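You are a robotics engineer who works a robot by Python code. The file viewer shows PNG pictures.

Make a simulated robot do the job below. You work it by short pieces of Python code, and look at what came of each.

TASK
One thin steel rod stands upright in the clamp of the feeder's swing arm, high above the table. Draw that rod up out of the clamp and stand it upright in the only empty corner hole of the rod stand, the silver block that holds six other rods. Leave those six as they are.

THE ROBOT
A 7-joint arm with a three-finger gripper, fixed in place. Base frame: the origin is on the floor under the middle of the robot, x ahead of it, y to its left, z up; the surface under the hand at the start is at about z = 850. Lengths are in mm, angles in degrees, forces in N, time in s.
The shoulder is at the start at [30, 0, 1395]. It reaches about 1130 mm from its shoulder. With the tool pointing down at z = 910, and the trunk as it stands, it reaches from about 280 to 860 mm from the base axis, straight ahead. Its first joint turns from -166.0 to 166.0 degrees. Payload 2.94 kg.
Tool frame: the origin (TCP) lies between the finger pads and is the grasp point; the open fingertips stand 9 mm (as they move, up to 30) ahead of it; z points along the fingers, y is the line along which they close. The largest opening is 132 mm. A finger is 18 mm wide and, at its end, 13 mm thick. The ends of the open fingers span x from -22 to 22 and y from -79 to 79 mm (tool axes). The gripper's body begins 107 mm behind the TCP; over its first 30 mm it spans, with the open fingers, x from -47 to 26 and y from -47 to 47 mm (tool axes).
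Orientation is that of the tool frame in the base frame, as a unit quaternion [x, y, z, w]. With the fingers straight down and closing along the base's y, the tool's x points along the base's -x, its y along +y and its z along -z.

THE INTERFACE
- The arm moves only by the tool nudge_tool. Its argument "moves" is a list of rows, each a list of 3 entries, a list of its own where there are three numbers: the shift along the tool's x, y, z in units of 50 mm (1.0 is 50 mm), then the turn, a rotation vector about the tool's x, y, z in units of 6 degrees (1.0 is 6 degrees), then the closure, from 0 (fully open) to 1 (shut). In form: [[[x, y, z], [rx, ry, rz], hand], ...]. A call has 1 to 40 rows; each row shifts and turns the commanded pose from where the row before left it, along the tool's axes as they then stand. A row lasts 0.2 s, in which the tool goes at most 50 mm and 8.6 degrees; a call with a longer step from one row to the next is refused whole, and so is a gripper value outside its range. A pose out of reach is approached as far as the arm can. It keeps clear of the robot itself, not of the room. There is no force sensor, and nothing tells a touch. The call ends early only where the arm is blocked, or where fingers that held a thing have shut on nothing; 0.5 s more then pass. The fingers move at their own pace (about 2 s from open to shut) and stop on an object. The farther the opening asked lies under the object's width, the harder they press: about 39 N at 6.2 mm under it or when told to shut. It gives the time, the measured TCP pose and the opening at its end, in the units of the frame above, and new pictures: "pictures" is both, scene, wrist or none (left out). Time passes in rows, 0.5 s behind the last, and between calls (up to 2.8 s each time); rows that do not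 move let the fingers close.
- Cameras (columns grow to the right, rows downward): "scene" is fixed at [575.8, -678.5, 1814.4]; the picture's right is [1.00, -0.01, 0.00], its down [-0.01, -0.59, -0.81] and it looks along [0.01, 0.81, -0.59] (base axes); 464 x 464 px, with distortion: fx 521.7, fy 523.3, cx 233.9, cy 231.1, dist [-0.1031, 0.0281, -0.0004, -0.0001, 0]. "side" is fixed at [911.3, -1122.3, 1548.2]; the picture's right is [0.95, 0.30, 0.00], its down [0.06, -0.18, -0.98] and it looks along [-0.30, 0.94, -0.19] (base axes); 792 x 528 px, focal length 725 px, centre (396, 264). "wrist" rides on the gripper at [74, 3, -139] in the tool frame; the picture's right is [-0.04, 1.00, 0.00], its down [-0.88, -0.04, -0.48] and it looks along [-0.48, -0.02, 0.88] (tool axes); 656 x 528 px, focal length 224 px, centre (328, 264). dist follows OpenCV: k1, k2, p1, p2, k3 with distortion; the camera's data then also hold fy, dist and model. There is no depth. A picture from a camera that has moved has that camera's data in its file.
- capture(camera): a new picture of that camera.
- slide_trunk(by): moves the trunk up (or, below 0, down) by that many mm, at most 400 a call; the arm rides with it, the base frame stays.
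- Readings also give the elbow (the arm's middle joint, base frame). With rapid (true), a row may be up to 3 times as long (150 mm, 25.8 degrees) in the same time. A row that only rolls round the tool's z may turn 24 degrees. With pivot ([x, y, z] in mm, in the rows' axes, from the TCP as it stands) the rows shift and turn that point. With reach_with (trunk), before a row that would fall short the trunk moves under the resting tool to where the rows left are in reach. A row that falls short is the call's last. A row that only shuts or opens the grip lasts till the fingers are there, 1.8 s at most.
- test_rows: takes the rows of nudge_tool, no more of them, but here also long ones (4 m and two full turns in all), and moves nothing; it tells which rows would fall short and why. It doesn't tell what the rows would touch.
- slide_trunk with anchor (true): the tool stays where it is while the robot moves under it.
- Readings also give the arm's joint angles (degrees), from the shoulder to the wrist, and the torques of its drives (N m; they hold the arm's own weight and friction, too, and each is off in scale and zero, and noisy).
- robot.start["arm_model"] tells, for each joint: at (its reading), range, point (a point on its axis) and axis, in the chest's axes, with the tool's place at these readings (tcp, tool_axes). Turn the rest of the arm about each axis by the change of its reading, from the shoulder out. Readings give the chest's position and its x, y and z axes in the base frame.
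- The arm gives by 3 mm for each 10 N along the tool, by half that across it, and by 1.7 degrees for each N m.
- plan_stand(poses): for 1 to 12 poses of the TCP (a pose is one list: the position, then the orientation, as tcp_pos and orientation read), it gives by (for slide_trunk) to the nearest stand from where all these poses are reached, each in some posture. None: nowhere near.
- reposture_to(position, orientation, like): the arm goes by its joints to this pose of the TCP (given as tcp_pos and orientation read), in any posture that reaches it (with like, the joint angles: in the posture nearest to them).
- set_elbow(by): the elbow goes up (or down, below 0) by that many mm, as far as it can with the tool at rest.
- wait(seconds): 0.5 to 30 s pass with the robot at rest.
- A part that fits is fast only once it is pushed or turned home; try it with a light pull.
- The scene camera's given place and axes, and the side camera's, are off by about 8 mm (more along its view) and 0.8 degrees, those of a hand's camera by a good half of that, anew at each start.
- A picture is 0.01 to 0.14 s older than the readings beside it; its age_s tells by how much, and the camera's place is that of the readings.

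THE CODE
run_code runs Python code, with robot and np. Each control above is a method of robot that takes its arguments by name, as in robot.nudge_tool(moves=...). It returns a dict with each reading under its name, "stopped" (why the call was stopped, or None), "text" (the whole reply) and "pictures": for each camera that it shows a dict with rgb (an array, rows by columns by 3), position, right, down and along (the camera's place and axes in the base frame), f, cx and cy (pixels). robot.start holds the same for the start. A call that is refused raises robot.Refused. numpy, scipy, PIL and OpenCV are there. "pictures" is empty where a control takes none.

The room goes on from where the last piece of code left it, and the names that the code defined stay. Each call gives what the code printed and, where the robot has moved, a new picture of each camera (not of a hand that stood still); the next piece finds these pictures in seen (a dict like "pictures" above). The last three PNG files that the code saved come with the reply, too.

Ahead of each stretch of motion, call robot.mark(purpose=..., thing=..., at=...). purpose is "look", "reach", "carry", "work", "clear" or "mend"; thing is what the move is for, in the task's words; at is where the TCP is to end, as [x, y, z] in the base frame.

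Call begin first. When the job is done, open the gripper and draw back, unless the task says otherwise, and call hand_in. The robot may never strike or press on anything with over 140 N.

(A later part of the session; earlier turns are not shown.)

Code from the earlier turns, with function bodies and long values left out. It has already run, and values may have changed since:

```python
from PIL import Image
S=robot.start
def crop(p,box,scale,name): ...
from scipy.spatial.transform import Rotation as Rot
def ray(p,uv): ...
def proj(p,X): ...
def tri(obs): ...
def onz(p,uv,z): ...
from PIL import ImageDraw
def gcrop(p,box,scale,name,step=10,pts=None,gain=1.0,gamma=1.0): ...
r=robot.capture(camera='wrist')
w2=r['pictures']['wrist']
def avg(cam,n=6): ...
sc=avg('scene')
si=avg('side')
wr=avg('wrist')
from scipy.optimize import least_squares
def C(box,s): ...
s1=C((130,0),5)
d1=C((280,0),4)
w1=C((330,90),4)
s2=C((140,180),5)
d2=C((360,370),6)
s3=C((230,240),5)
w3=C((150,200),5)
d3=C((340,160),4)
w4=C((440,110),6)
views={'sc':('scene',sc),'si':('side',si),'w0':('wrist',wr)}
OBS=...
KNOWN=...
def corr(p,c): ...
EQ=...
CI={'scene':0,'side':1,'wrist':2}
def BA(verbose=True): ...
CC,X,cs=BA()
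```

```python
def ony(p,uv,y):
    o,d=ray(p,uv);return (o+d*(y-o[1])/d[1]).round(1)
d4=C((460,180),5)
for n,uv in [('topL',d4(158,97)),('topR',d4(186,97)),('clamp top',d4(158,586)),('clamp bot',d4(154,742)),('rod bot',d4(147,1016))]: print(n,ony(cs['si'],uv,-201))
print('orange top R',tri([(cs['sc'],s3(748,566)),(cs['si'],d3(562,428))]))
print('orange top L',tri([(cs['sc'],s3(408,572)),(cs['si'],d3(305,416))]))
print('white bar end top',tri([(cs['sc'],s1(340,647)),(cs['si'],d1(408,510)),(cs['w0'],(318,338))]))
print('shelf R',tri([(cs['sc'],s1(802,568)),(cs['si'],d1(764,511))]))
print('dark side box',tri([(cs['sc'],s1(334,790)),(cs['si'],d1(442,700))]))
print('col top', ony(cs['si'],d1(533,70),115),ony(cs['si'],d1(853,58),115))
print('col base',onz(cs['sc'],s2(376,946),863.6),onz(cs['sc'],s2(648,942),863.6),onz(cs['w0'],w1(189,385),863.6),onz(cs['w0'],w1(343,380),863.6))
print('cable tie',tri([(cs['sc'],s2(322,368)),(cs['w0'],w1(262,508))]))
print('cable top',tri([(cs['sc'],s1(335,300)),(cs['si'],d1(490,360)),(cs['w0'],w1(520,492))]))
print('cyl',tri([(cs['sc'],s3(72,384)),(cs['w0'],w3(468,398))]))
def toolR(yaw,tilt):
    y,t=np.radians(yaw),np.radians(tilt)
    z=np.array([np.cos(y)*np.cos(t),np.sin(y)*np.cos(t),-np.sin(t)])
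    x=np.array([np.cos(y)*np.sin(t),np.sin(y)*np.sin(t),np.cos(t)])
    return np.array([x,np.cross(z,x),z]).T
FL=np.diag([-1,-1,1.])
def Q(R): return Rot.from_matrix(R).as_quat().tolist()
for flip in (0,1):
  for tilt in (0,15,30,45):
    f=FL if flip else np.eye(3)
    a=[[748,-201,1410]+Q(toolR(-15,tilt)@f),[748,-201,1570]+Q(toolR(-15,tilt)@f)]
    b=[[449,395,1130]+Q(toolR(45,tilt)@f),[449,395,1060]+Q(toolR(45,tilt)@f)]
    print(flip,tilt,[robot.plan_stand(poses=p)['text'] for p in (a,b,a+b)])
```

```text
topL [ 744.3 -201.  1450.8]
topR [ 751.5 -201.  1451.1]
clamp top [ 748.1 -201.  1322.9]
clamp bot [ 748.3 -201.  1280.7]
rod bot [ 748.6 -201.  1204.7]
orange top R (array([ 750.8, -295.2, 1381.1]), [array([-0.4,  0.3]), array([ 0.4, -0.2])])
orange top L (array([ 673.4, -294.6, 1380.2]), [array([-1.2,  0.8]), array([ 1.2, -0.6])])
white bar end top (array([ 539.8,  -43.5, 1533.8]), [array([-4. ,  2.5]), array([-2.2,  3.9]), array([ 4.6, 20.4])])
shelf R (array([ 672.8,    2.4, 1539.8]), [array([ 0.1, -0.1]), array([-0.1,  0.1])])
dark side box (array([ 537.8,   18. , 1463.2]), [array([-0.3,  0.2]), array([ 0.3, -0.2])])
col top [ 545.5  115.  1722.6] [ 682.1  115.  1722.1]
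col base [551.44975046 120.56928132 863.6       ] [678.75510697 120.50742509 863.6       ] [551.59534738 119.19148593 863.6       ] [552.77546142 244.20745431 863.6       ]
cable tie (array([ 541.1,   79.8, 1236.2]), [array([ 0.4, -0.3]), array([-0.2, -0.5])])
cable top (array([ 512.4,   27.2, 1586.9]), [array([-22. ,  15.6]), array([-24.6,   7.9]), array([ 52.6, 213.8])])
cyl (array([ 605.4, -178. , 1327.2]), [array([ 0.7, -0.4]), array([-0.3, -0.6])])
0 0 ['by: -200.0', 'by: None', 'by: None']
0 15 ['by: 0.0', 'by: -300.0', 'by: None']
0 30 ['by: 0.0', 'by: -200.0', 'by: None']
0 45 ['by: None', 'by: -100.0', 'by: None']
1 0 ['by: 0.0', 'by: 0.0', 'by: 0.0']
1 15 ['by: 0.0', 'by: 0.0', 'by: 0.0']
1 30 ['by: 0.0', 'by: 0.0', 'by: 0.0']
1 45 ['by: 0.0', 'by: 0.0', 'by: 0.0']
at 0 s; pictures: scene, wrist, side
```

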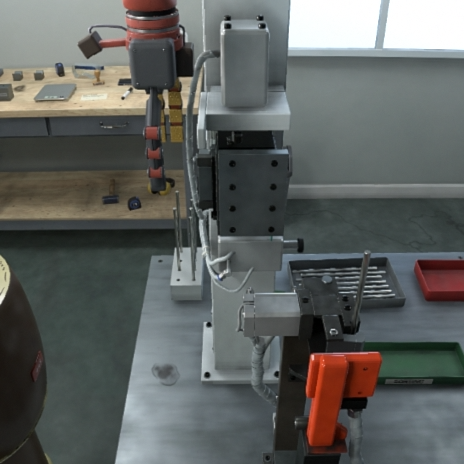

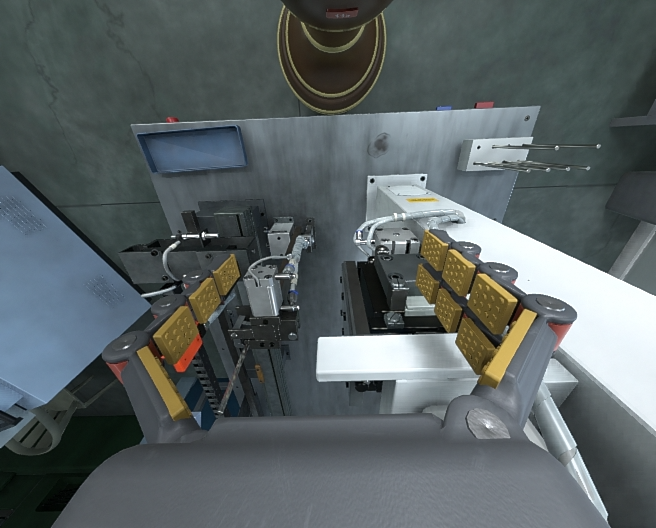

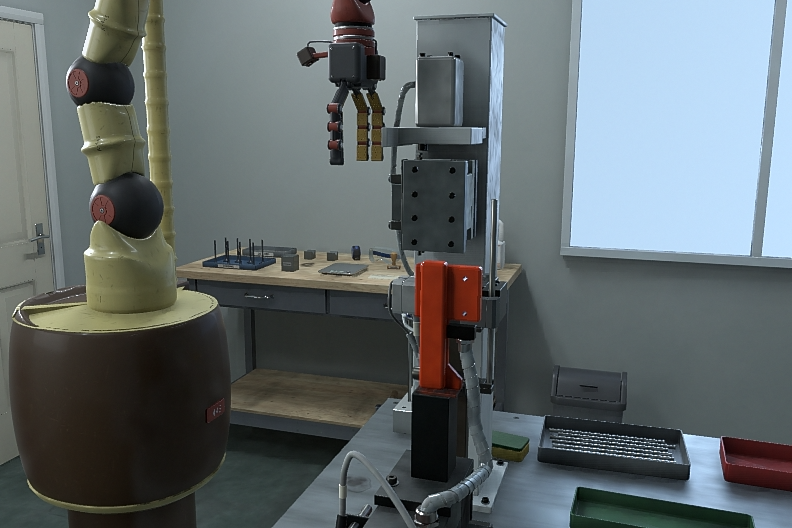

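```python
from scipy.interpolate import CubicSpline, PchipInterpolator
from scipy.spatial.transform import Slerp
def TR(yaw,tilt): return toolR(yaw,tilt)@FL
ST={'r':S}
def cur():
    r=ST['r']; return np.array(r['tcp_pos'],float),Rot.from_quat(r['orientation']).as_matrix()
def path(way,n,h0,start=None,ease=True):
    p0,R0=start or cur()
    Ps=np.array([p0]+[w[0] for w in way],float); Rs=[R0]+[w[1] for w in way]; Hs=[h0]+[w[2] for w in way]
    d=[max(np.linalg.norm(Ps[i+1]-Ps[i]),5*np.degrees(Rot.from_matrix(Rs[i].T@Rs[i+1]).magnitude()),1e-3) for i in range(len(way))]
    s=np.r_[0,np.cumsum(d)];s/=s[-1]
    f=PchipInterpolator(s,Ps); sl=Slerp(s,Rot.from_matrix(Rs))
    if ease:
        k=max(1,min(4,n//3)); v=np.array([min(1,(i+.7)/(k+.7),(n-i-.3)/(k+.7)) for i in range(n)])
    else: v=np.ones(n)
    t=np.clip(np.cumsum(v)/v.sum(),0,1)
    rows=[];poses=[];p,R=p0,R0
    for ti in t:
        pn,Rn=f(ti),sl(ti).as_matrix()
        rows.append([(R.T@(pn-p)/50).tolist(),(np.degrees(Rot.from_matrix(R.T@Rn).as_rotvec())/6).tolist(),float(np.interp(ti,s,Hs))])
        p,R=pn,Rn;poses.append((p,R))
    return rows,poses
def go(rows,**k):
    r=robot.nudge_tool(moves=rows,**k); ST['r']=r; print(r['text']); print('stopped',r['stopped']); return r
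Rg=TR(-15,45); G=np.array([748,-201,1392.])
pre=G-70*Rg[:,2]
rows,poses=path([([497,-115,1494],TR(-6,80),0.3),([580,-158,1485],TR(-12,60),0.6),(pre,Rg,0.76)],14,0)
for (p,R),r in zip(poses,rows): print(p.round(),(p+30*R[:,2]-22*R[:,0]+(13+66*(1-r[2]))*R[:,1]).round(),round(np.linalg.norm(r[0])*50),round(np.linalg.norm(r[1])*6,1),round(r[2],2))
print(robot.test_rows(moves=rows)['text'])
print(onz(cs['w0'],(318,338),1510),onz(cs['w0'],(317,372),1540),onz(cs['w0'],(317,381),1540))
```

```text
[ 496.  -44. 1494.] [ 519.   34. 1464.] 6 0.7 0.02
[ 496.  -58. 1494.] [ 521.   16. 1465.] 14 1.8 0.06
[ 497.  -79. 1494.] [ 524.  -10. 1466.] 21 2.8 0.14
[ 497. -103. 1494.] [ 528.  -42. 1467.] 24 3.8 0.23
[ 500. -124. 1494.] [ 535.  -71. 1469.] 21 5.5 0.34
[ 523. -138. 1492.] [ 561.  -93. 1470.] 27 6.4 0.44
[ 556. -150. 1488.] [ 596. -113. 1470.] 35 6.4 0.53
[ 586. -160. 1484.] [ 628. -129. 1469.] 32 5.8 0.61
[ 614. -169. 1477.] [ 656. -142. 1465.] 30 3.7 0.65
[ 643. -177. 1467.] [ 686. -153. 1457.] 32 3.7 0.69
[ 667. -183. 1457.] [ 710. -161. 1449.] 26 2.9 0.72
[ 684. -186. 1449.] [ 727. -166. 1442.] 20 2.1 0.74
[ 696. -188. 1444.] [ 738. -169. 1438.] 13 1.4 0.75
[ 700. -188. 1441.] [ 743. -170. 1436.] 5 0.6 0.76
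every row is in reach
[ 546.93127238  -47.78153955 1510.        ] [ 544.14974025  -46.988274   1540.        ] [ 552.88450557  -47.54984202 1540.        ]
at 0 s; pictures: scene, wrist, side
```

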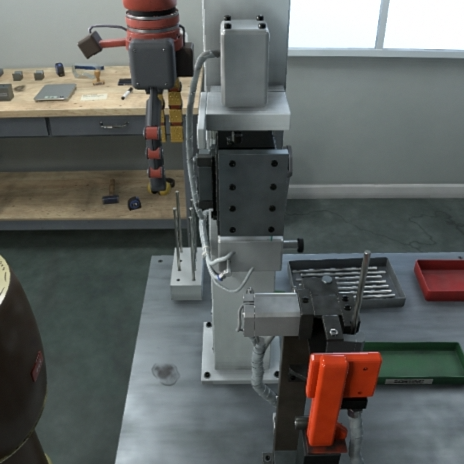

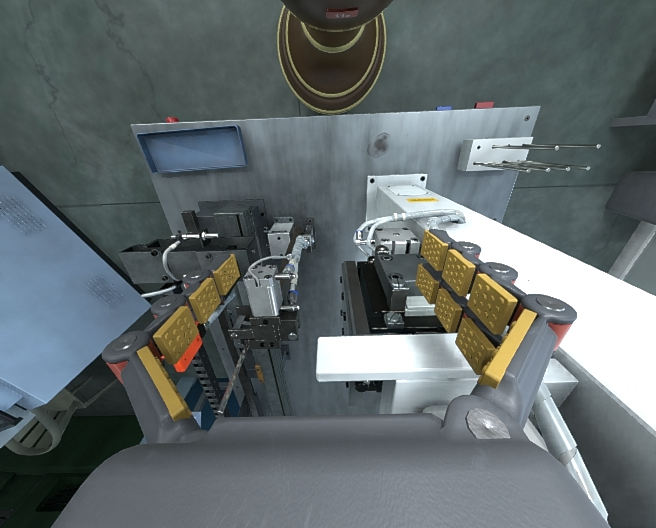

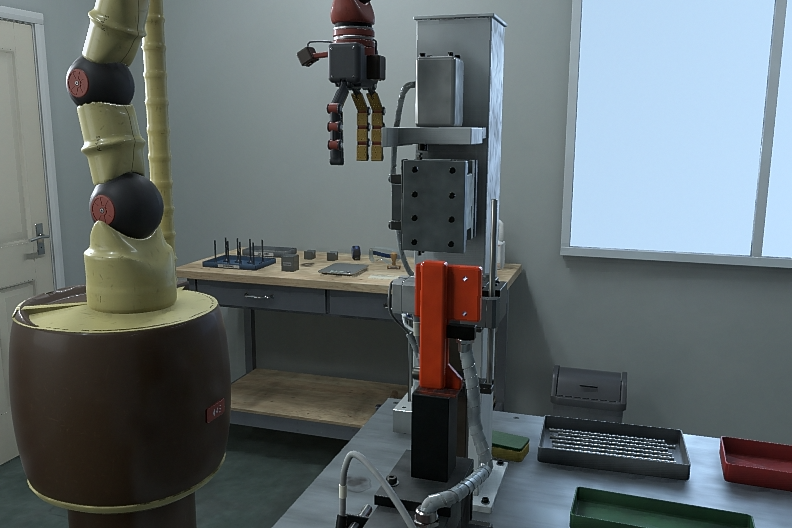

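```python
pre=G-80*Rg[:,2]
rows,poses=path([([494,-130,1494],TR(-6,82),0.4),([572,-170,1486],TR(-12,62),0.7),(pre,Rg,0.78)],14,0)
def longrows(way,start=None,h=1):
    p,R=start or cur(); o=[]
    for pn,Rn in way:
        pn=np.array(pn,float); o.append([(R.T@(pn-p)/50).tolist(),(np.degrees(Rot.from_matrix(R.T@Rn).as_rotvec())/6).tolist(),h]);p,R=pn,Rn
    return o
t=robot.test_rows(moves=rows+longrows([(G,Rg),(G+[0,0,160],Rg),([520,-170,1540],TR(-15,45)),([420,0,1440],TR(0,45)),([400,250,1250],TR(25,45)),([449,395,1120],TR(30,45)),([449,395,1035],TR(30,45))],poses[-1]))
print(t['text'])
robot.mark(purpose='reach',thing='the thin steel rod in the clamp',at=G.tolist())
r=go(rows)
```

```text
every row is in reach
clock: 4.0
tcp_pos: [692.4, -188.4, 1448.8]
orientation: [0.12, 0.916, -0.049, 0.379]
width: 30.3
joint angles: [16.4, -8.6, 36.6, 89.2, 3.9, 17.7, -4.6]
joint torques: [-0.45, -19.65, -17.09, -10.2, -0.01, -1.27, 0.09]
elbow: [134.3, -28.6, 1794.2]
joints allow a turn about the tool's z of: [170.0, -170.0]
trunk travel left (down, up): [-459.0, 81.0]
chest position: [5.3, 0.6, 1393.8]
chest axes: [[1.0, 0.0, -0.0036], [0.0, 1.0, 0.0], [0.0036, 0.0, 1.0]]
stopped None
at 4 s; pictures: scene, wrist, side
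```

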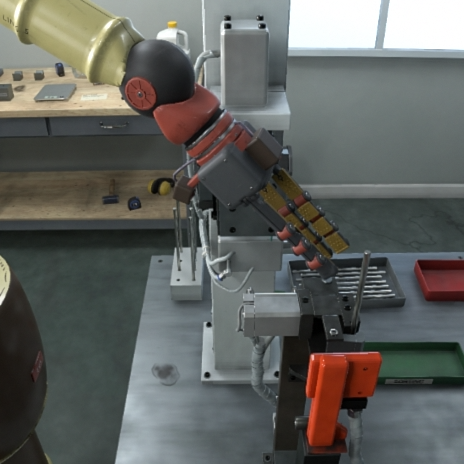

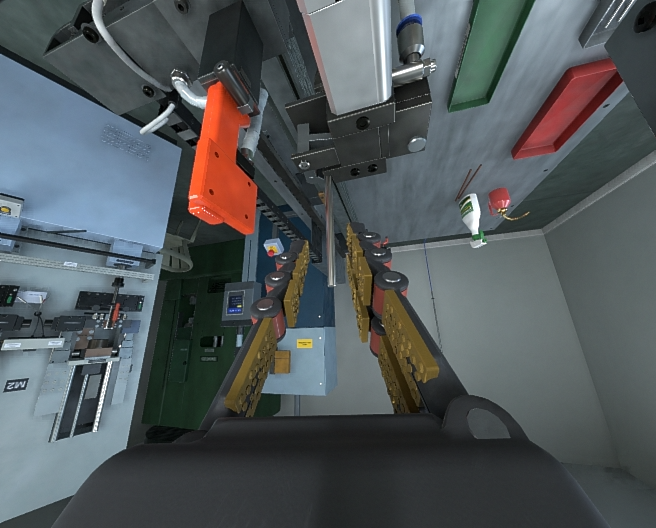

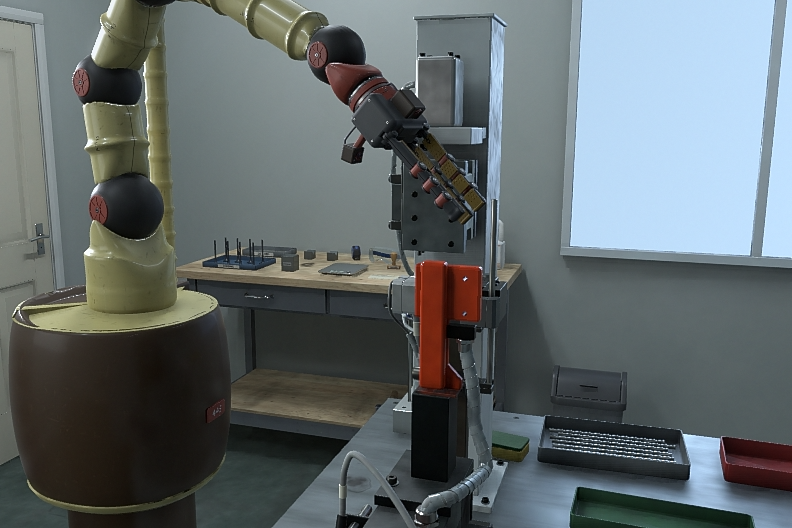

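```python
def snap():
    o={k:avg(k) for k in ('scene','side','wrist')}
    o['tcp'],o['R']=cur(); return o
A1=snap()
w=corr(A1['wrist'],CC[2])
print(pre,A1['tcp'],np.degrees(Rot.from_matrix(Rg.T@A1['R']).as_rotvec()))
gcrop(A1['wrist'],(270,100,440,330),5,'a.png',20,pts=[proj(w,X[n])-.5 for n in ('top','b1','b2','b3','b4','b5')],gamma=.7)
gcrop(A1['side'],(400,130,520,250),8,'b.png',20,gamma=.7)
gcrop(A1['scene'],(260,180,390,310),8,'c.png',20,gamma=.7)
```

```text
[ 693.35898385 -186.35898385 1448.56854249] [ 692.4 -188.4 1448.8] [-0.11992002  0.05380927 -0.02335276]
at 4 s; pictures: a.png, b.png, c.png
```

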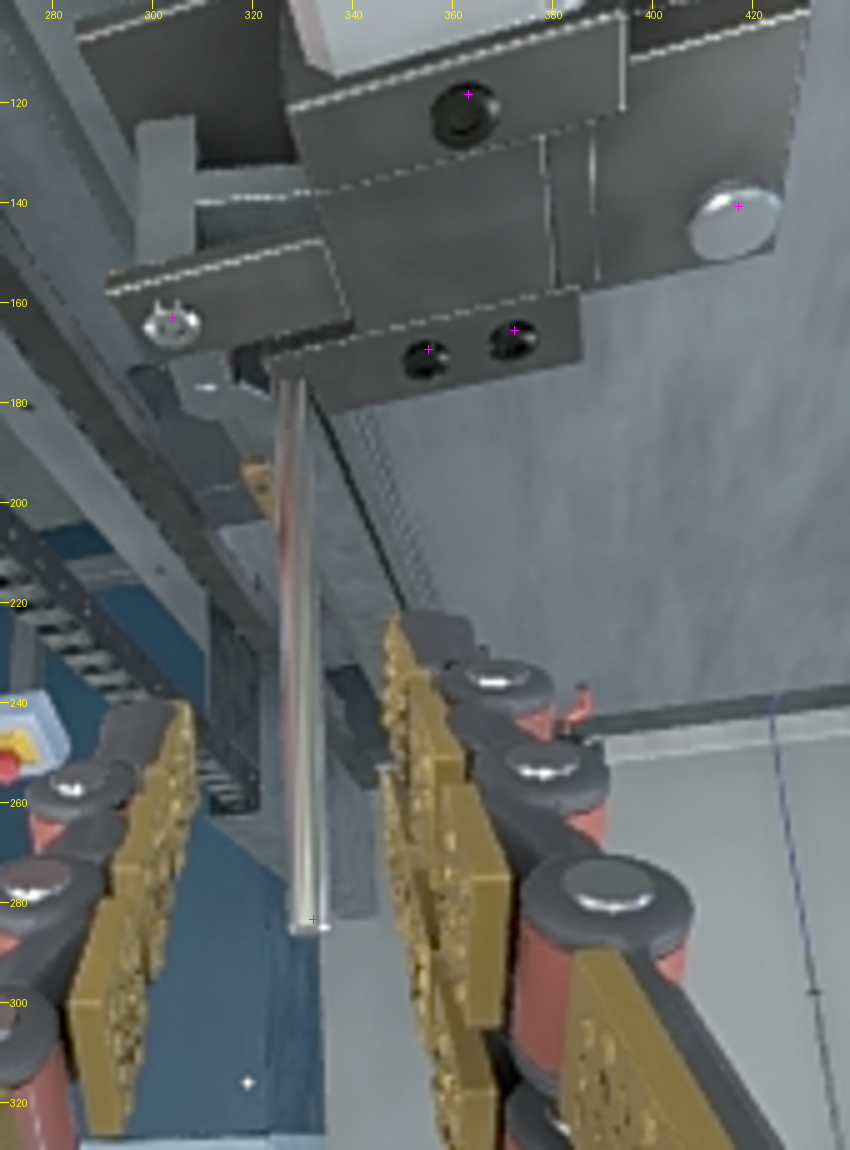

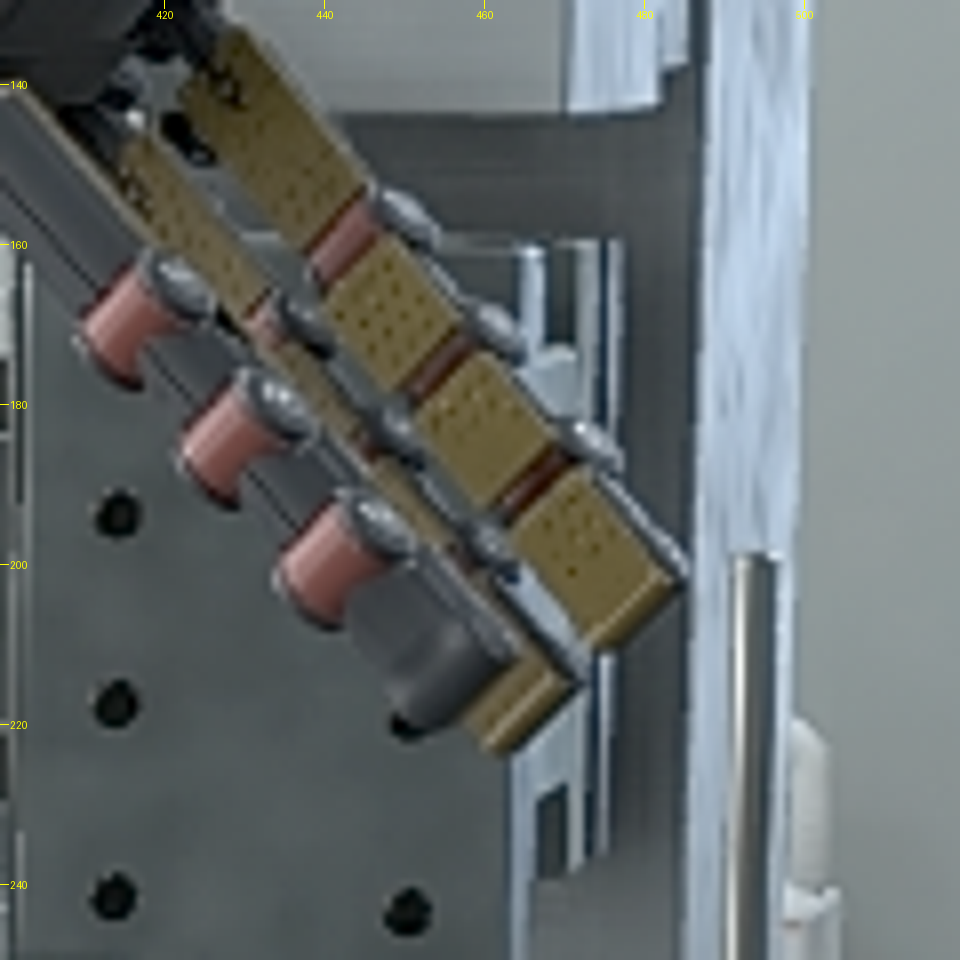

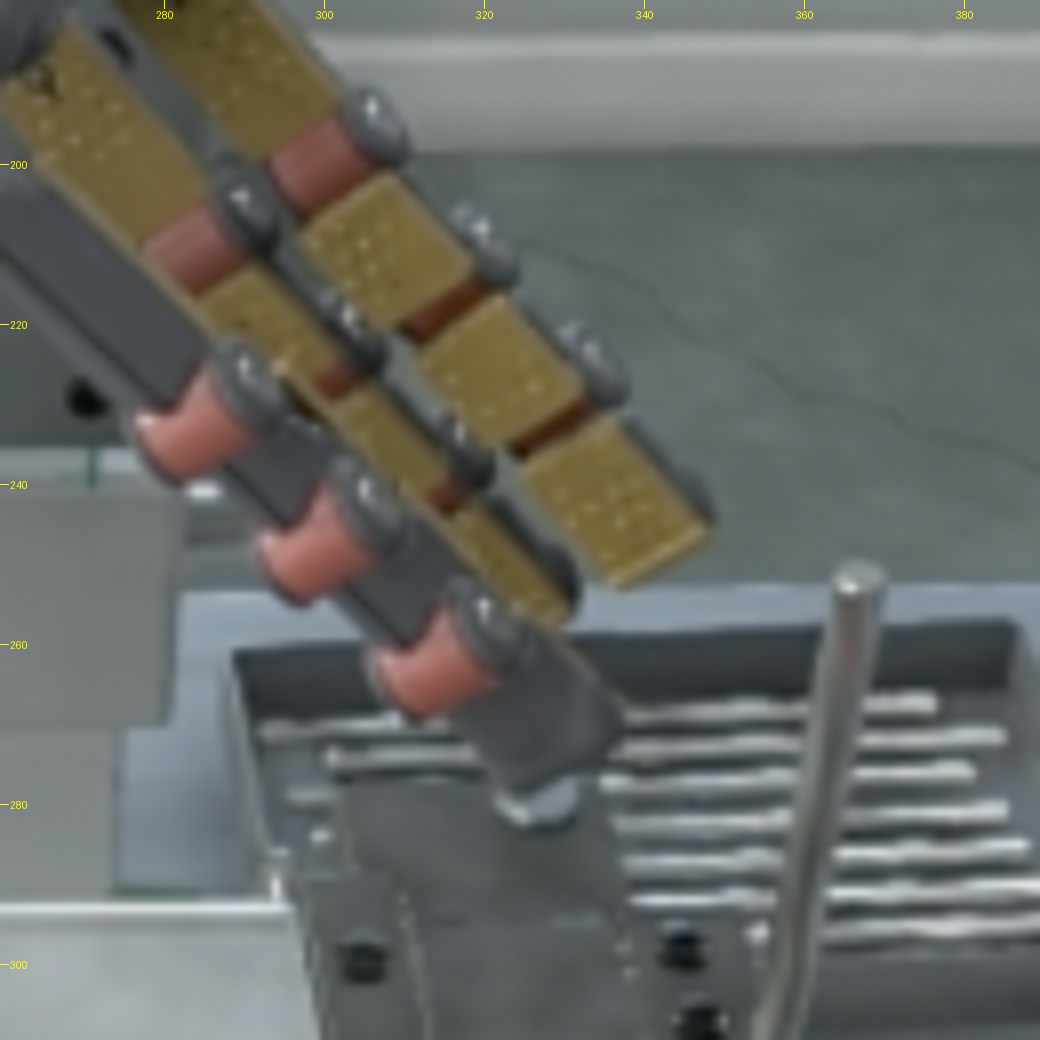

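```python
w5=C((270,100),5); d5=C((400,130),8); s5=C((260,180),8)
views['w1']=('wrist',A1['wrist'])
for n,uv in dict(top=(310,930),b1=(171,326),b2=(736,222),b3=(466,115),b4=(513,340),b5=(426,360)).items(): OBS[n]['w1']=w5(*uv)
OBS['gA0']={'si':d5(487,749),'w1':w5(389,614)}
OBS['gB0']={'si':d5(591,646),'sc':s5(614,586),'w1':w5(382,768)}
OBS['gB1']={'si':d5(667,572),'sc':s5(703,528)}
KNOWN['gA0']=(A1['tcp']+A1['R']@[22,15.1,29],2.5);KNOWN['gB0']=(A1['tcp']+A1['R']@[-4,15.1,29],2.5);KNOWN['gB1']=(A1['tcp']+A1['R']@[-22,15.1,29],2.5)
gcrop(A1['wrist'],(180,150,280,250),8,'a.png',20,pts=[proj(w,X[n])-.5 for n in ('o1','o2')])
CC,X,cs=BA()
for n in ('gA0','gB0','gB1','top'): print(n,(A1['R'].T@(X[n]-A1['tcp'])).round(1))
```

```text
[[  7.15  -3.1  -14.13   0.84   0.12   0.04]
 [ -1.62   4.01   0.22   0.07  -0.03  -0.34]
 [ -0.7   -3.61   1.02  -0.13   0.04  -0.16]
 [ -0.02   0.08  -0.02  -0.03  -0.     0.02]
 [  0.02  -0.12   0.02   0.02   0.    -0.02]]
[[1.85 2.19 3.04 0.17 0.14 0.13]
 [2.77 2.94 5.55 0.15 0.14 0.15]
 [1.   0.79 0.87 0.16 0.19 0.15]]
L1 [ 591.5  -24.1 1475.4] [0.8 1.3 0.8] {'sc': [0.1, 0.1], 'si': [0.1, -0.2]}
R1 [ 651.6  -24.1 1475.5] [0.8 1.3 0.8] {'sc': [-0.1, -0.0], 'si': [0.0, 0.1]}
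L2 [ 591.6  -24.1 1436.7] [0.8 1.3 0.9] {'sc': [-0.0, -0.0], 'si': [-0.1, 0.0]}
R2 [ 651.6  -24.1 1436.8] [0.8 1.3 0.9] {'sc': [0.1, 0.0], 'si': [-0.0, -0.0]}
L3 [ 591.5  -24.1 1399. ] [0.8 1.3 1. ] {'sc': [-0.1, 0.0], 'si': [0.1, -0.0]}
R3 [ 651.6  -24.1 1399.3] [0.9 1.3 1. ] {'sc': [0.0, -0.0], 'si': [0.0, 0.0]}
L4 [ 591.5  -24.1 1360.5] [0.8 1.3 1.1] {'sc': [-0.1, -0.0], 'si': [0.1, -0.0]}
R4 [ 651.6  -24.1 1360.5] [0.9 1.3 1.1] {'sc': [-0.0, 0.0], 'si': [0.0, 0.0]}
h1 [ 479.   -87.8 1655.7] [1.1 2.5 1.1] {'sc': [-0.3, 0.2], 'si': [0.4, -0.2]}
h2 [ 511.9  -85.4 1655.6] [1.  2.4 1.1] {'sc': [0.2, -0.2], 'si': [-0.3, 0.2]}
h3 [ 477.7  -84.9 1615.2] [1.1 2.3 1.1] {'sc': [-0.3, 0.2], 'si': [0.4, -0.2]}
h4 [ 511.8  -84.3 1614.7] [1.  2.2 1. ] {'sc': [0.2, -0.1], 'si': [-0.3, 0.1]}
fA0 [ 474.6   28.4 1485.2] [0.7 0.8 0.9] {'si': [0.5, -0.3], 'w0': [-0.1, -0.2]}
fA1 [ 491.3   28.2 1484.5] [0.8 0.8 0.8] {'si': [-0.9, 0.4], 'w0': [0.2, 0.8], 'sc': [-0.4, 0.3]}
fB0 [ 500.4   27.7 1485.6] [0.7 0.8 0.8] {'si': [0.1, -0.2], 'w0': [-0.1, -0.4], 'sc': [0.5, -0.3]}
fB1 [ 518.2   28.  1485.3] [0.8 1.3 0.8] {'si': [-0.5, 0.2], 'sc': [0.4, -0.3]}
hole [448.8 397.6 900.3] [2.2 3.9 3.6] {'sc': [-0.1, 0.1], 'si': [0.1, 0.1], 'w0': [0.1, 0.0]}
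st0 [428.9 376.5 900.3] [2.2 3.8 3.6] {'sc': [0.1, -0.2], 'si': [0.3, 0.1], 'w0': [0.1, -0.4]}
st0b [428.9 376.8 846. ] [2.3 3.9 4. ] {'sc': [0.5, 0.1], 'si': [-0.1, 0.0], 'w0': [-0.2, -0.3]}
st1 [512.2 376.9 900.2] [2.2 3.8 3.6] {'sc': [-0.2, -0.3], 'w0': [-0.2, 0.1]}
st2 [428.5 544.4 900.3] [2.5 4.9 3.6] {'sc': [0.1, 0.0], 'w0': [0.0, -0.0]}
tc [350.8 577.6 845.6] [2.7 5.4 4.1] {'sc': [0.2, 0.0], 'si': [0.2, -0.3], 'w0': [-0.2, -0.4]}
ts [379.9 550.9 845.7] [2.6 5.2 4.1] {'sc': [-0.0, -0.1], 'si': [-0.1, -0.0], 'w0': [-0.0, 0.1]}
cs0 [533.7 100.6 866.6] [2.  2.7 3.5] {'sc': [-0.2, -0.0], 'w0': [-0.0, 0.3]}
cs1 [533.9 263.  866.6] [2.2 3.3 3.6] {'sc': [-0.2, -0.0], 'w0': [-0.0, 0.2]}
cs2 [696.3 100.9 866.9] [2.1 3.  3.5] {'sc': [0.0, -0.1], 'si': [-0.1, 0.2]}
cp0 [519.9  88.2 860.5] [2.  2.7 3.7] {'sc': [-0.1, 0.0], 'w0': [0.0, 0.1]}
cp1 [520.3 277.2 860.5] [2.2 3.4 3.7] {'sc': [0.2, -0.1], 'w0': [-0.1, -0.2]}
rt01 [ 448.5  440.6 1102.7] [1.9 4.2 3. ] {'sc': [-0.2, -0.1], 'w0': [-0.1, 0.1]}
rt03 [ 448.5  525.7 1102.6] [2. 5. 3.] {'sc': [-0.3, -0.2], 'w0': [-0.0, 0.2]}
rt10 [ 491.1  398.4 1102.7] [1.8 3.9 3. ] {'sc': [-0.0, 0.3], 'w0': [0.1, 0.1]}
rt11 [ 490.5  440.2 1102.7] [1.9 4.2 3. ] {'sc': [0.0, 0.0], 'w0': [0.0, 0.0]}
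rt12 [ 490.5  482.4 1102.7] [1.9 4.6 3. ] {'sc': [0.0, -0.0], 'w0': [-0.0, -0.0]}
h01 [449.  439.9 900.2] [2.3 4.2 3.6] {'sc': [-0.1, 0.2], 'si': [-0.1, -0.1], 'w0': [0.2, 0.3]}
h10 [491.7 397.6 900.3] [2.2 3.9 3.6] {'sc': [0.1, 0.3], 'w0': [0.3, -0.1]}
top [ 749.2 -202.5 1451.4] [1.1 0.9 0.8] {'sc': [0.1, -0.4], 'si': [0.2, -0.3], 'w0': [-0.3, -0.2], 'w1': [-0.1, -0.5]}
b1 [ 719.2 -218.4 1335.3] [1.2 1.  1.2] {'sc': [-0.2, 0.2], 'w0': [-0.0, -0.2], 'w1': [0.2, 0.2]}
b2 [ 727.4 -113.1 1334.1] [1.2 0.9 1.2] {'sc': [-0.1, -0.1], 'w0': [0.3, 0.3], 'w1': [-0.2, -0.1]}
b3 [ 690.7 -156.4 1333.9] [1.1 0.9 1.2] {'sc': [0.2, -0.0], 'w0': [0.1, 0.3], 'w1': [-0.1, -0.3]}
b4 [ 746.7 -154.5 1333.6] [1.3 0.9 1.2] {'sc': [-0.0, -0.1], 'w0': [0.1, -0.1], 'w1': [-0.1, 0.1]}
b5 [ 746.8 -172.5 1333.7] [1.3 0.9 1.2] {'sc': [0.1, -0.1], 'w0': [-0.1, -0.0], 'w1': [-0.0, -0.0]}
o1 [ 736.3 -307.8 1367.9] [1.2 1.5 1.2] {'sc': [-0.1, 0.1], 'si': [0.1, -0.1]}
o2 [ 736.4 -308.3 1325.7] [1.3 1.5 1.4] {'sc': [0.0, -0.0], 'si': [-0.0, 0.0]}
gA0 [ 700.2 -175.2 1414.2] [1.  0.9 0.8] {'si': [0.1, -0.0], 'w1': [-0.0, -0.0]}
gB0 [ 718.2 -180.8 1432.7] [1.  0.9 0.8] {'si': [-0.2, 0.2], 'sc': [-0.1, 0.5], 'w1': [0.3, 0.4]}
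gB1 [ 730.7 -181.9 1445.5] [1.1 1.3 0.9] {'si': [-0.3, 0.2], 'sc': [0.3, -0.1]}
gA0 [21.5 14.7 27.4]
gB0 [-4.9 14.  27.7]
gB1 [-22.7  16.1  27.3]
top [-43.2   1.   39.5]
at 4 s; pictures: a.png
```

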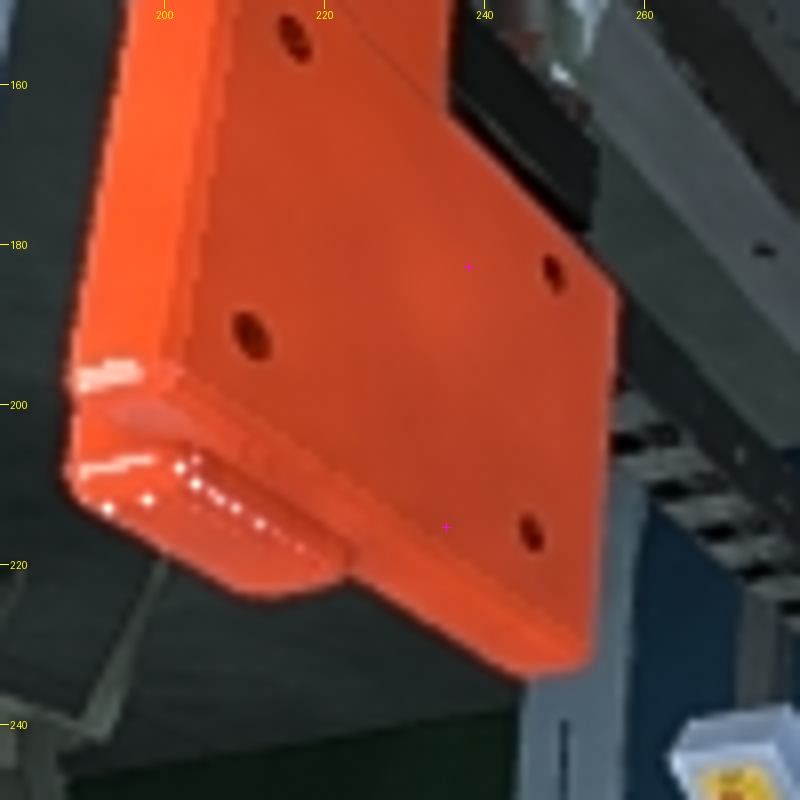

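```python
rod=X['top']+1.2*Rg[:,1]
G=np.array([rod[0],rod[1],1392.])-9*Rg[:,2]; print(G)
rows,poses=path([(G,Rg,0.85)],5,0.78)
robot.mark(purpose='reach',thing='the thin steel rod in the clamp',at=G.tolist())
r=go(rows)
A2=snap(); w=corr(A2['wrist'],CC[2])
gcrop(A2['wrist'],(260,100,440,400),4,'a.png',20,pts=[proj(w,X[n])-.5 for n in ('top','b1','b2','b3','b4','b5')],gamma=.7)
gcrop(A2['side'],(430,180,550,310),8,'b.png',20,gamma=.7)
gcrop(A2['scene'],(290,220,410,350),8,'c.png',20,gamma=.7)
```

```text
[ 743.34853381 -199.71938391 1398.36396103]
clock: 5.5
tcp_pos: [744.3, -199.3, 1397.5]
orientation: [0.12, 0.916, -0.048, 0.38]
width: 20.4
joint angles: [16.1, -0.1, 37.8, 83.4, 4.2, 13.6, -4.8]
joint torques: [0.03, -23.75, -17.83, -9.83, 0.15, -1.27, -0.01]
elbow: [192.3, -48.2, 1769.7]
joints allow a turn about the tool's z of: [170.0, -170.0]
trunk travel left (down, up): [-459.0, 81.0]
chest position: [6.6, 0.0, 1393.4]
chest axes: [[1.0, 0.0, -0.0046], [0.0, 1.0, 0.0002], [0.0046, -0.0002, 1.0]]
stopped None
at 5 s; pictures: scene, wrist, side, a.png, b.png, c.png
```

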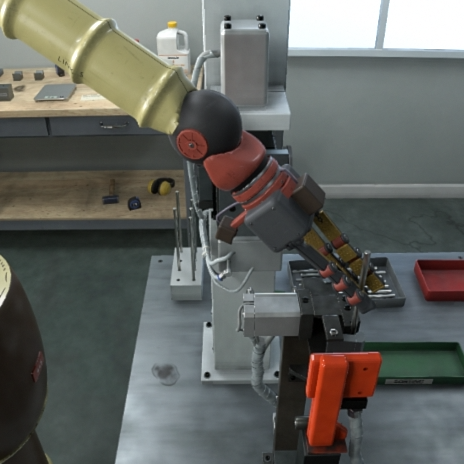

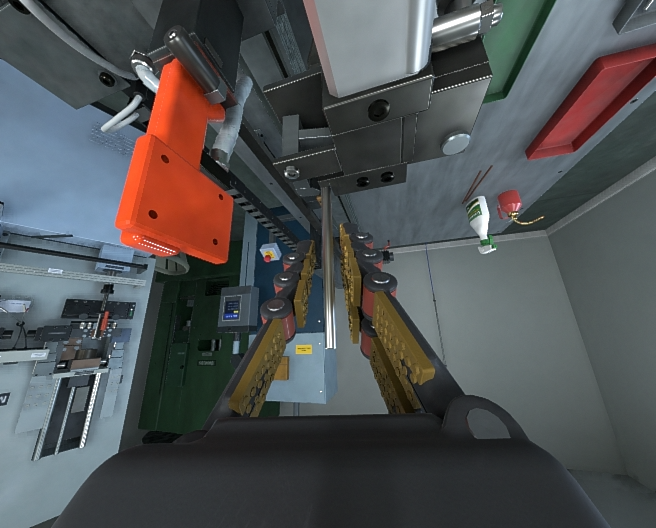

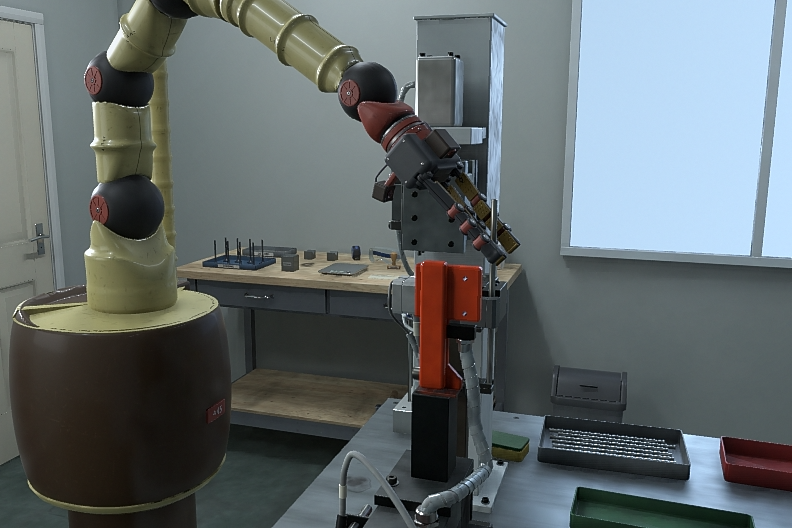

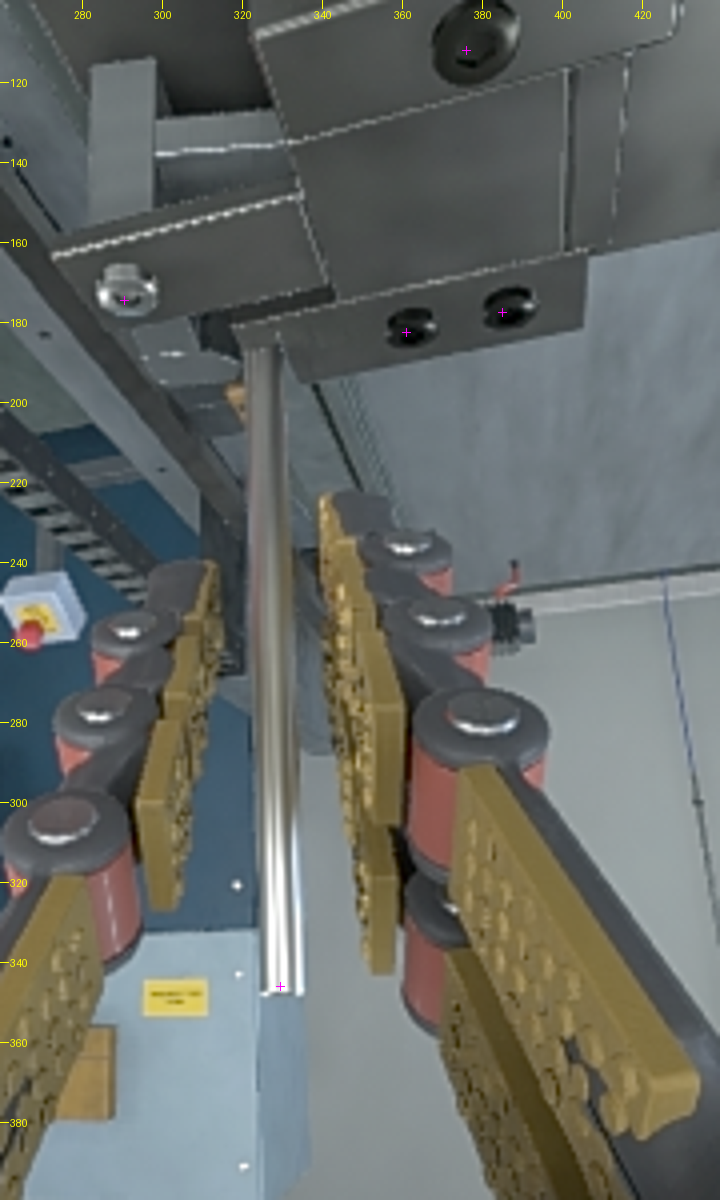

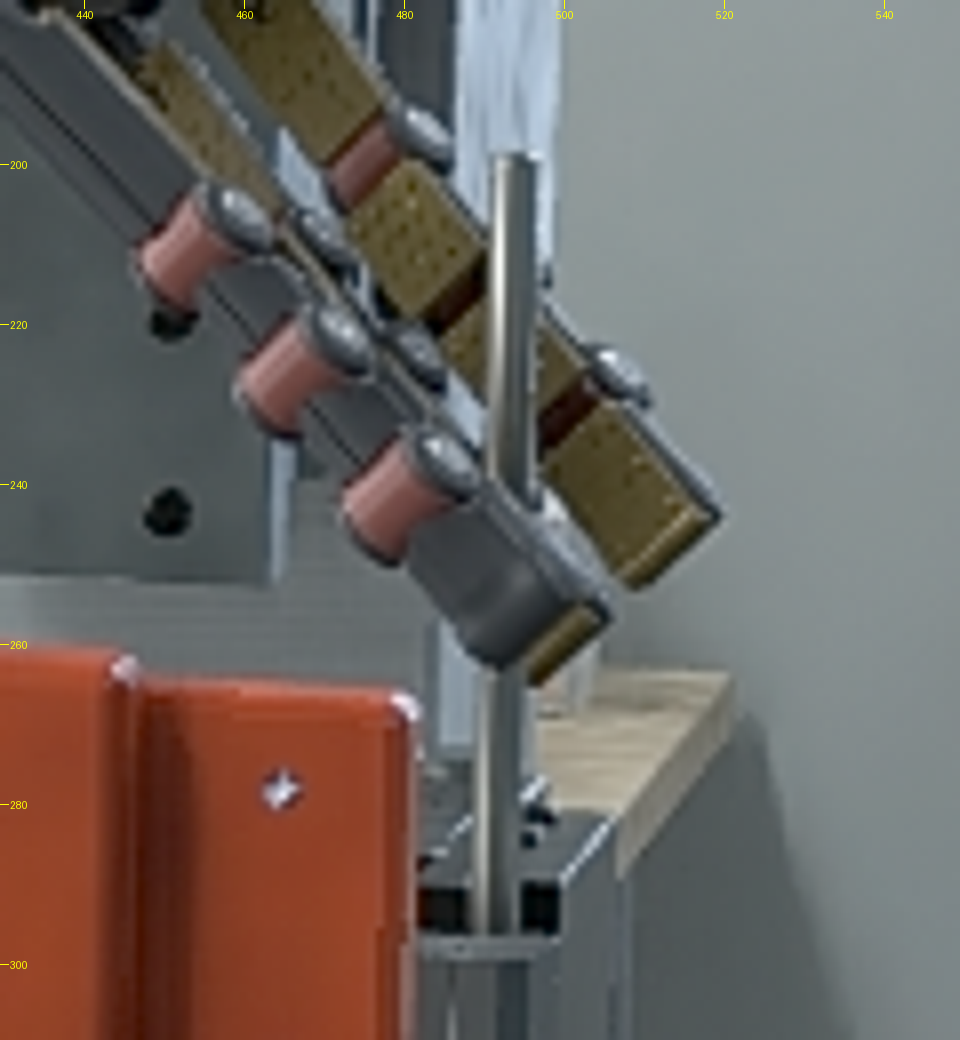

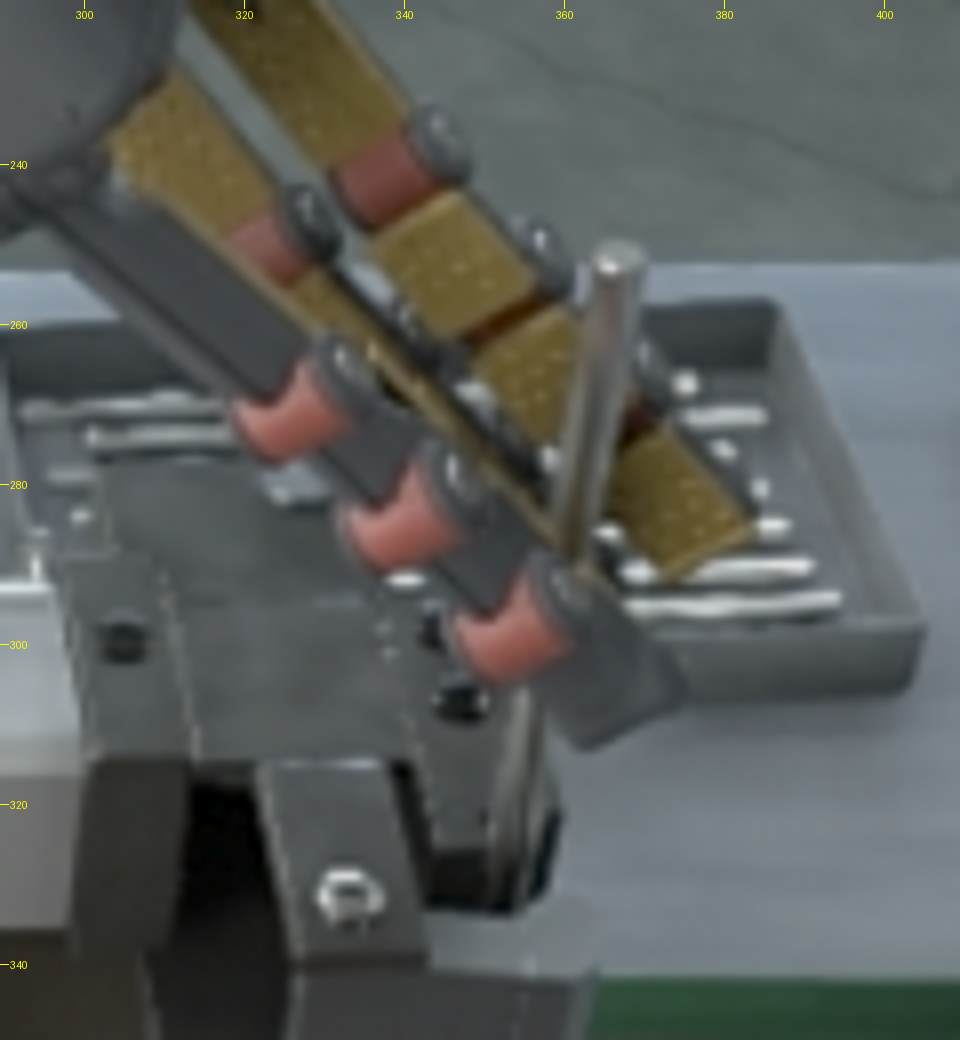

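```python
robot.mark(purpose='reach',thing='the thin steel rod in the clamp',at=cur()[0].tolist())
r=go([[[0,0,0],[0,0,0],1.0]])
A3=snap(); w=corr(A3['wrist'],CC[2])
gcrop(A3['wrist'],(260,100,440,400),4,'a.png',20,pts=[proj(w,X[n])-.5 for n in ('top','b1','b2','b3','b4','b5')],gamma=.7)
gcrop(A3['side'],(430,180,550,410),5,'b.png',20,gamma=.7)
```

```text
clock: 6.6
tcp_pos: [744.3, -199.0, 1397.1]
orientation: [0.121, 0.916, -0.049, 0.379]
width: 7.1
joint angles: [16.1, 0.1, 37.8, 83.3, 4.3, 13.7, -4.8]
joint torques: [-0.15, -23.07, -18.47, -10.21, 0.09, -1.2, -0.06]
elbow: [194.7, -46.7, 1770.9]
joints allow a turn about the tool's z of: [170.0, -170.0]
trunk travel left (down, up): [-459.0, 81.0]
chest position: [6.3, 0.1, 1393.4]
chest axes: [[1.0, 0.0, -0.0044], [0.0, 1.0, 0.0001], [0.0044, -0.0001, 1.0]]
stopped None
at 7 s; pictures: scene, wrist, side, a.png, b.png
```

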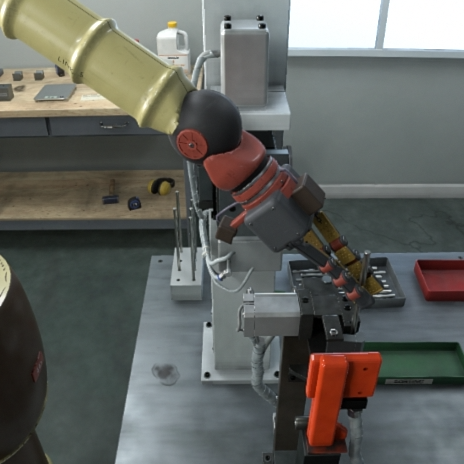

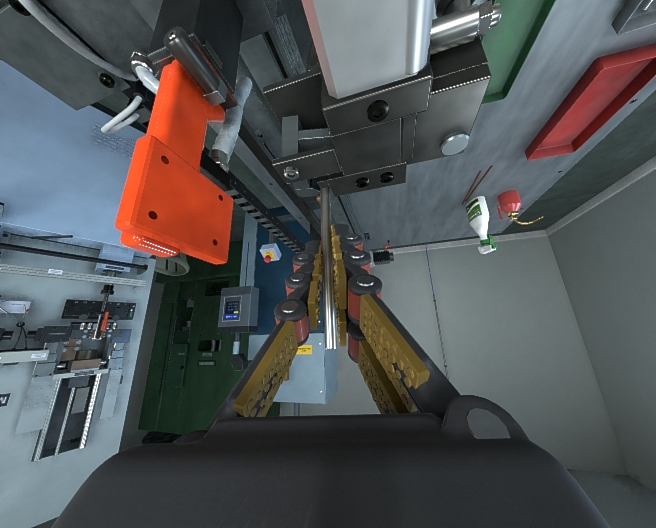

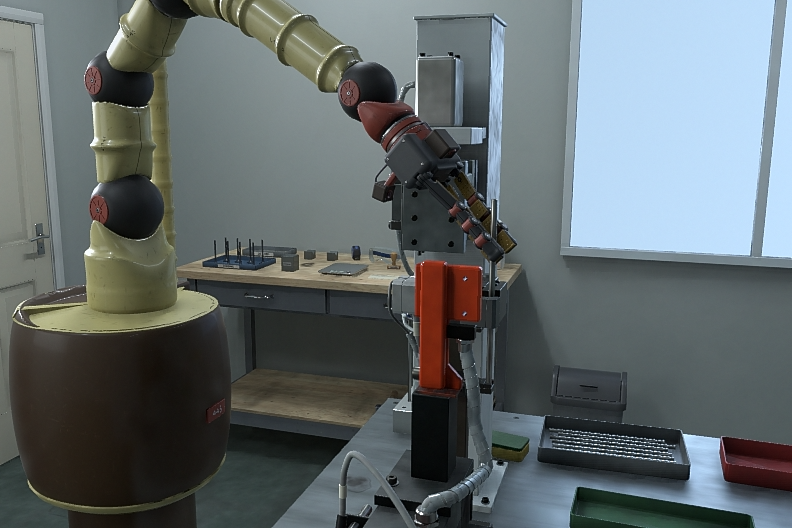

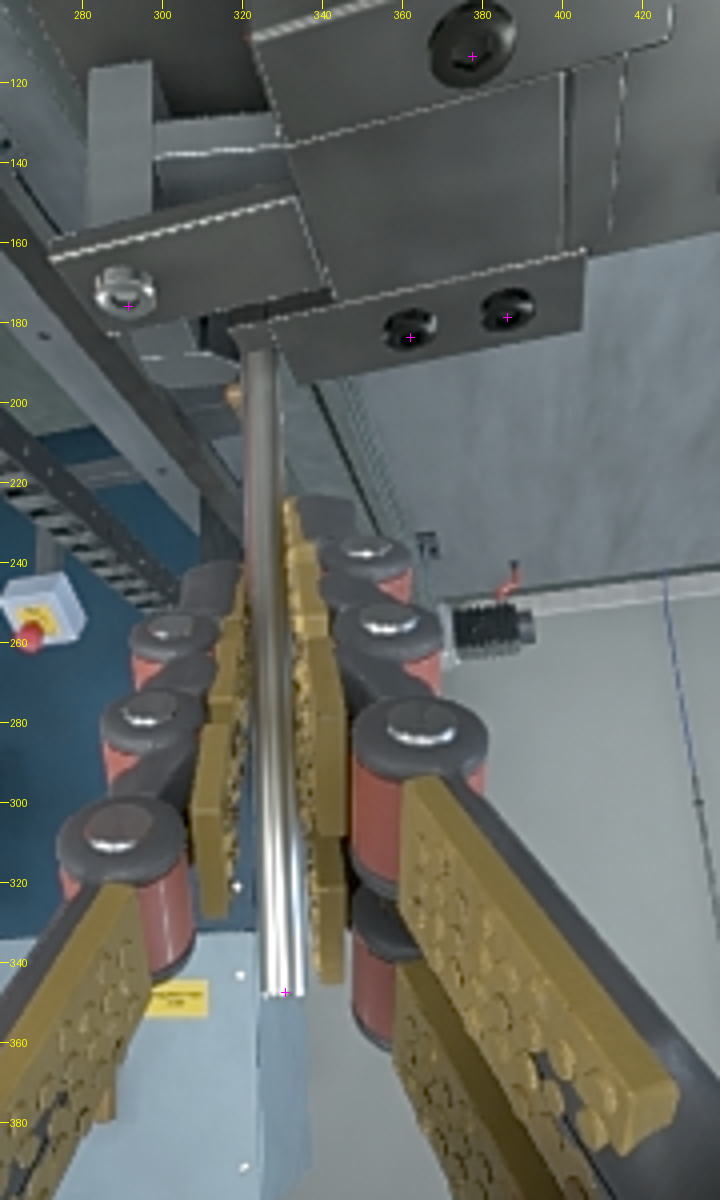

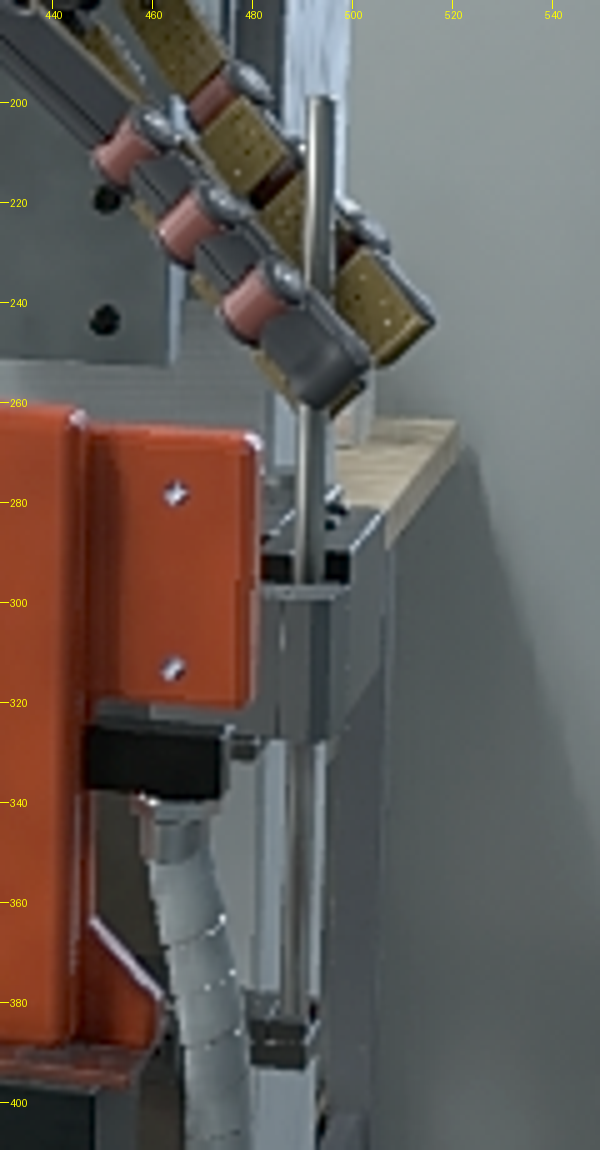

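```python
p,R=cur(); up=p+[0,0,170]
rows,poses=path([(up,Rg,1)],13,1,start=(p,Rg))
robot.mark(purpose='work',thing='draw the rod up out of the clamp',at=up.tolist())
r=go(rows)
A4=snap(); w=corr(A4['wrist'],CC[2])
gcrop(A4['wrist'],(260,30,440,370),3,'a.png',20,pts=[proj(w,X[n])-.5 for n in ('b1','b2','b3','b4','b5')],gamma=.7)
gcrop(A4['side'],(430,50,550,410),3,'b.png',20,gamma=.7)
gcrop(A4['scene'],(320,100,430,350),4,'c.png',20,gamma=.7)
```

```text
clock: 9.5
tcp_pos: [744.7, -199.4, 1567.2]
orientation: [0.12, 0.916, -0.049, 0.379]
width: 7.6
joint angles: [16.1, -1.0, 27.0, 75.4, 1.8, 33.5, -2.2]
joint torques: [-0.27, -22.7, -17.83, -11.35, 0.07, -1.43, 0.02]
elbow: [158.4, -35.3, 1801.5]
joints allow a turn about the tool's z of: [170.0, -170.0]
trunk travel left (down, up): [-459.0, 81.0]
chest position: [6.1, 0.0, 1393.4]
chest axes: [[1.0, 0.0, -0.0042], [0.0, 1.0, 0.0001], [0.0042, -0.0001, 1.0]]
stopped None
at 9 s; pictures: scene, wrist, side, a.png, b.png, c.png
```

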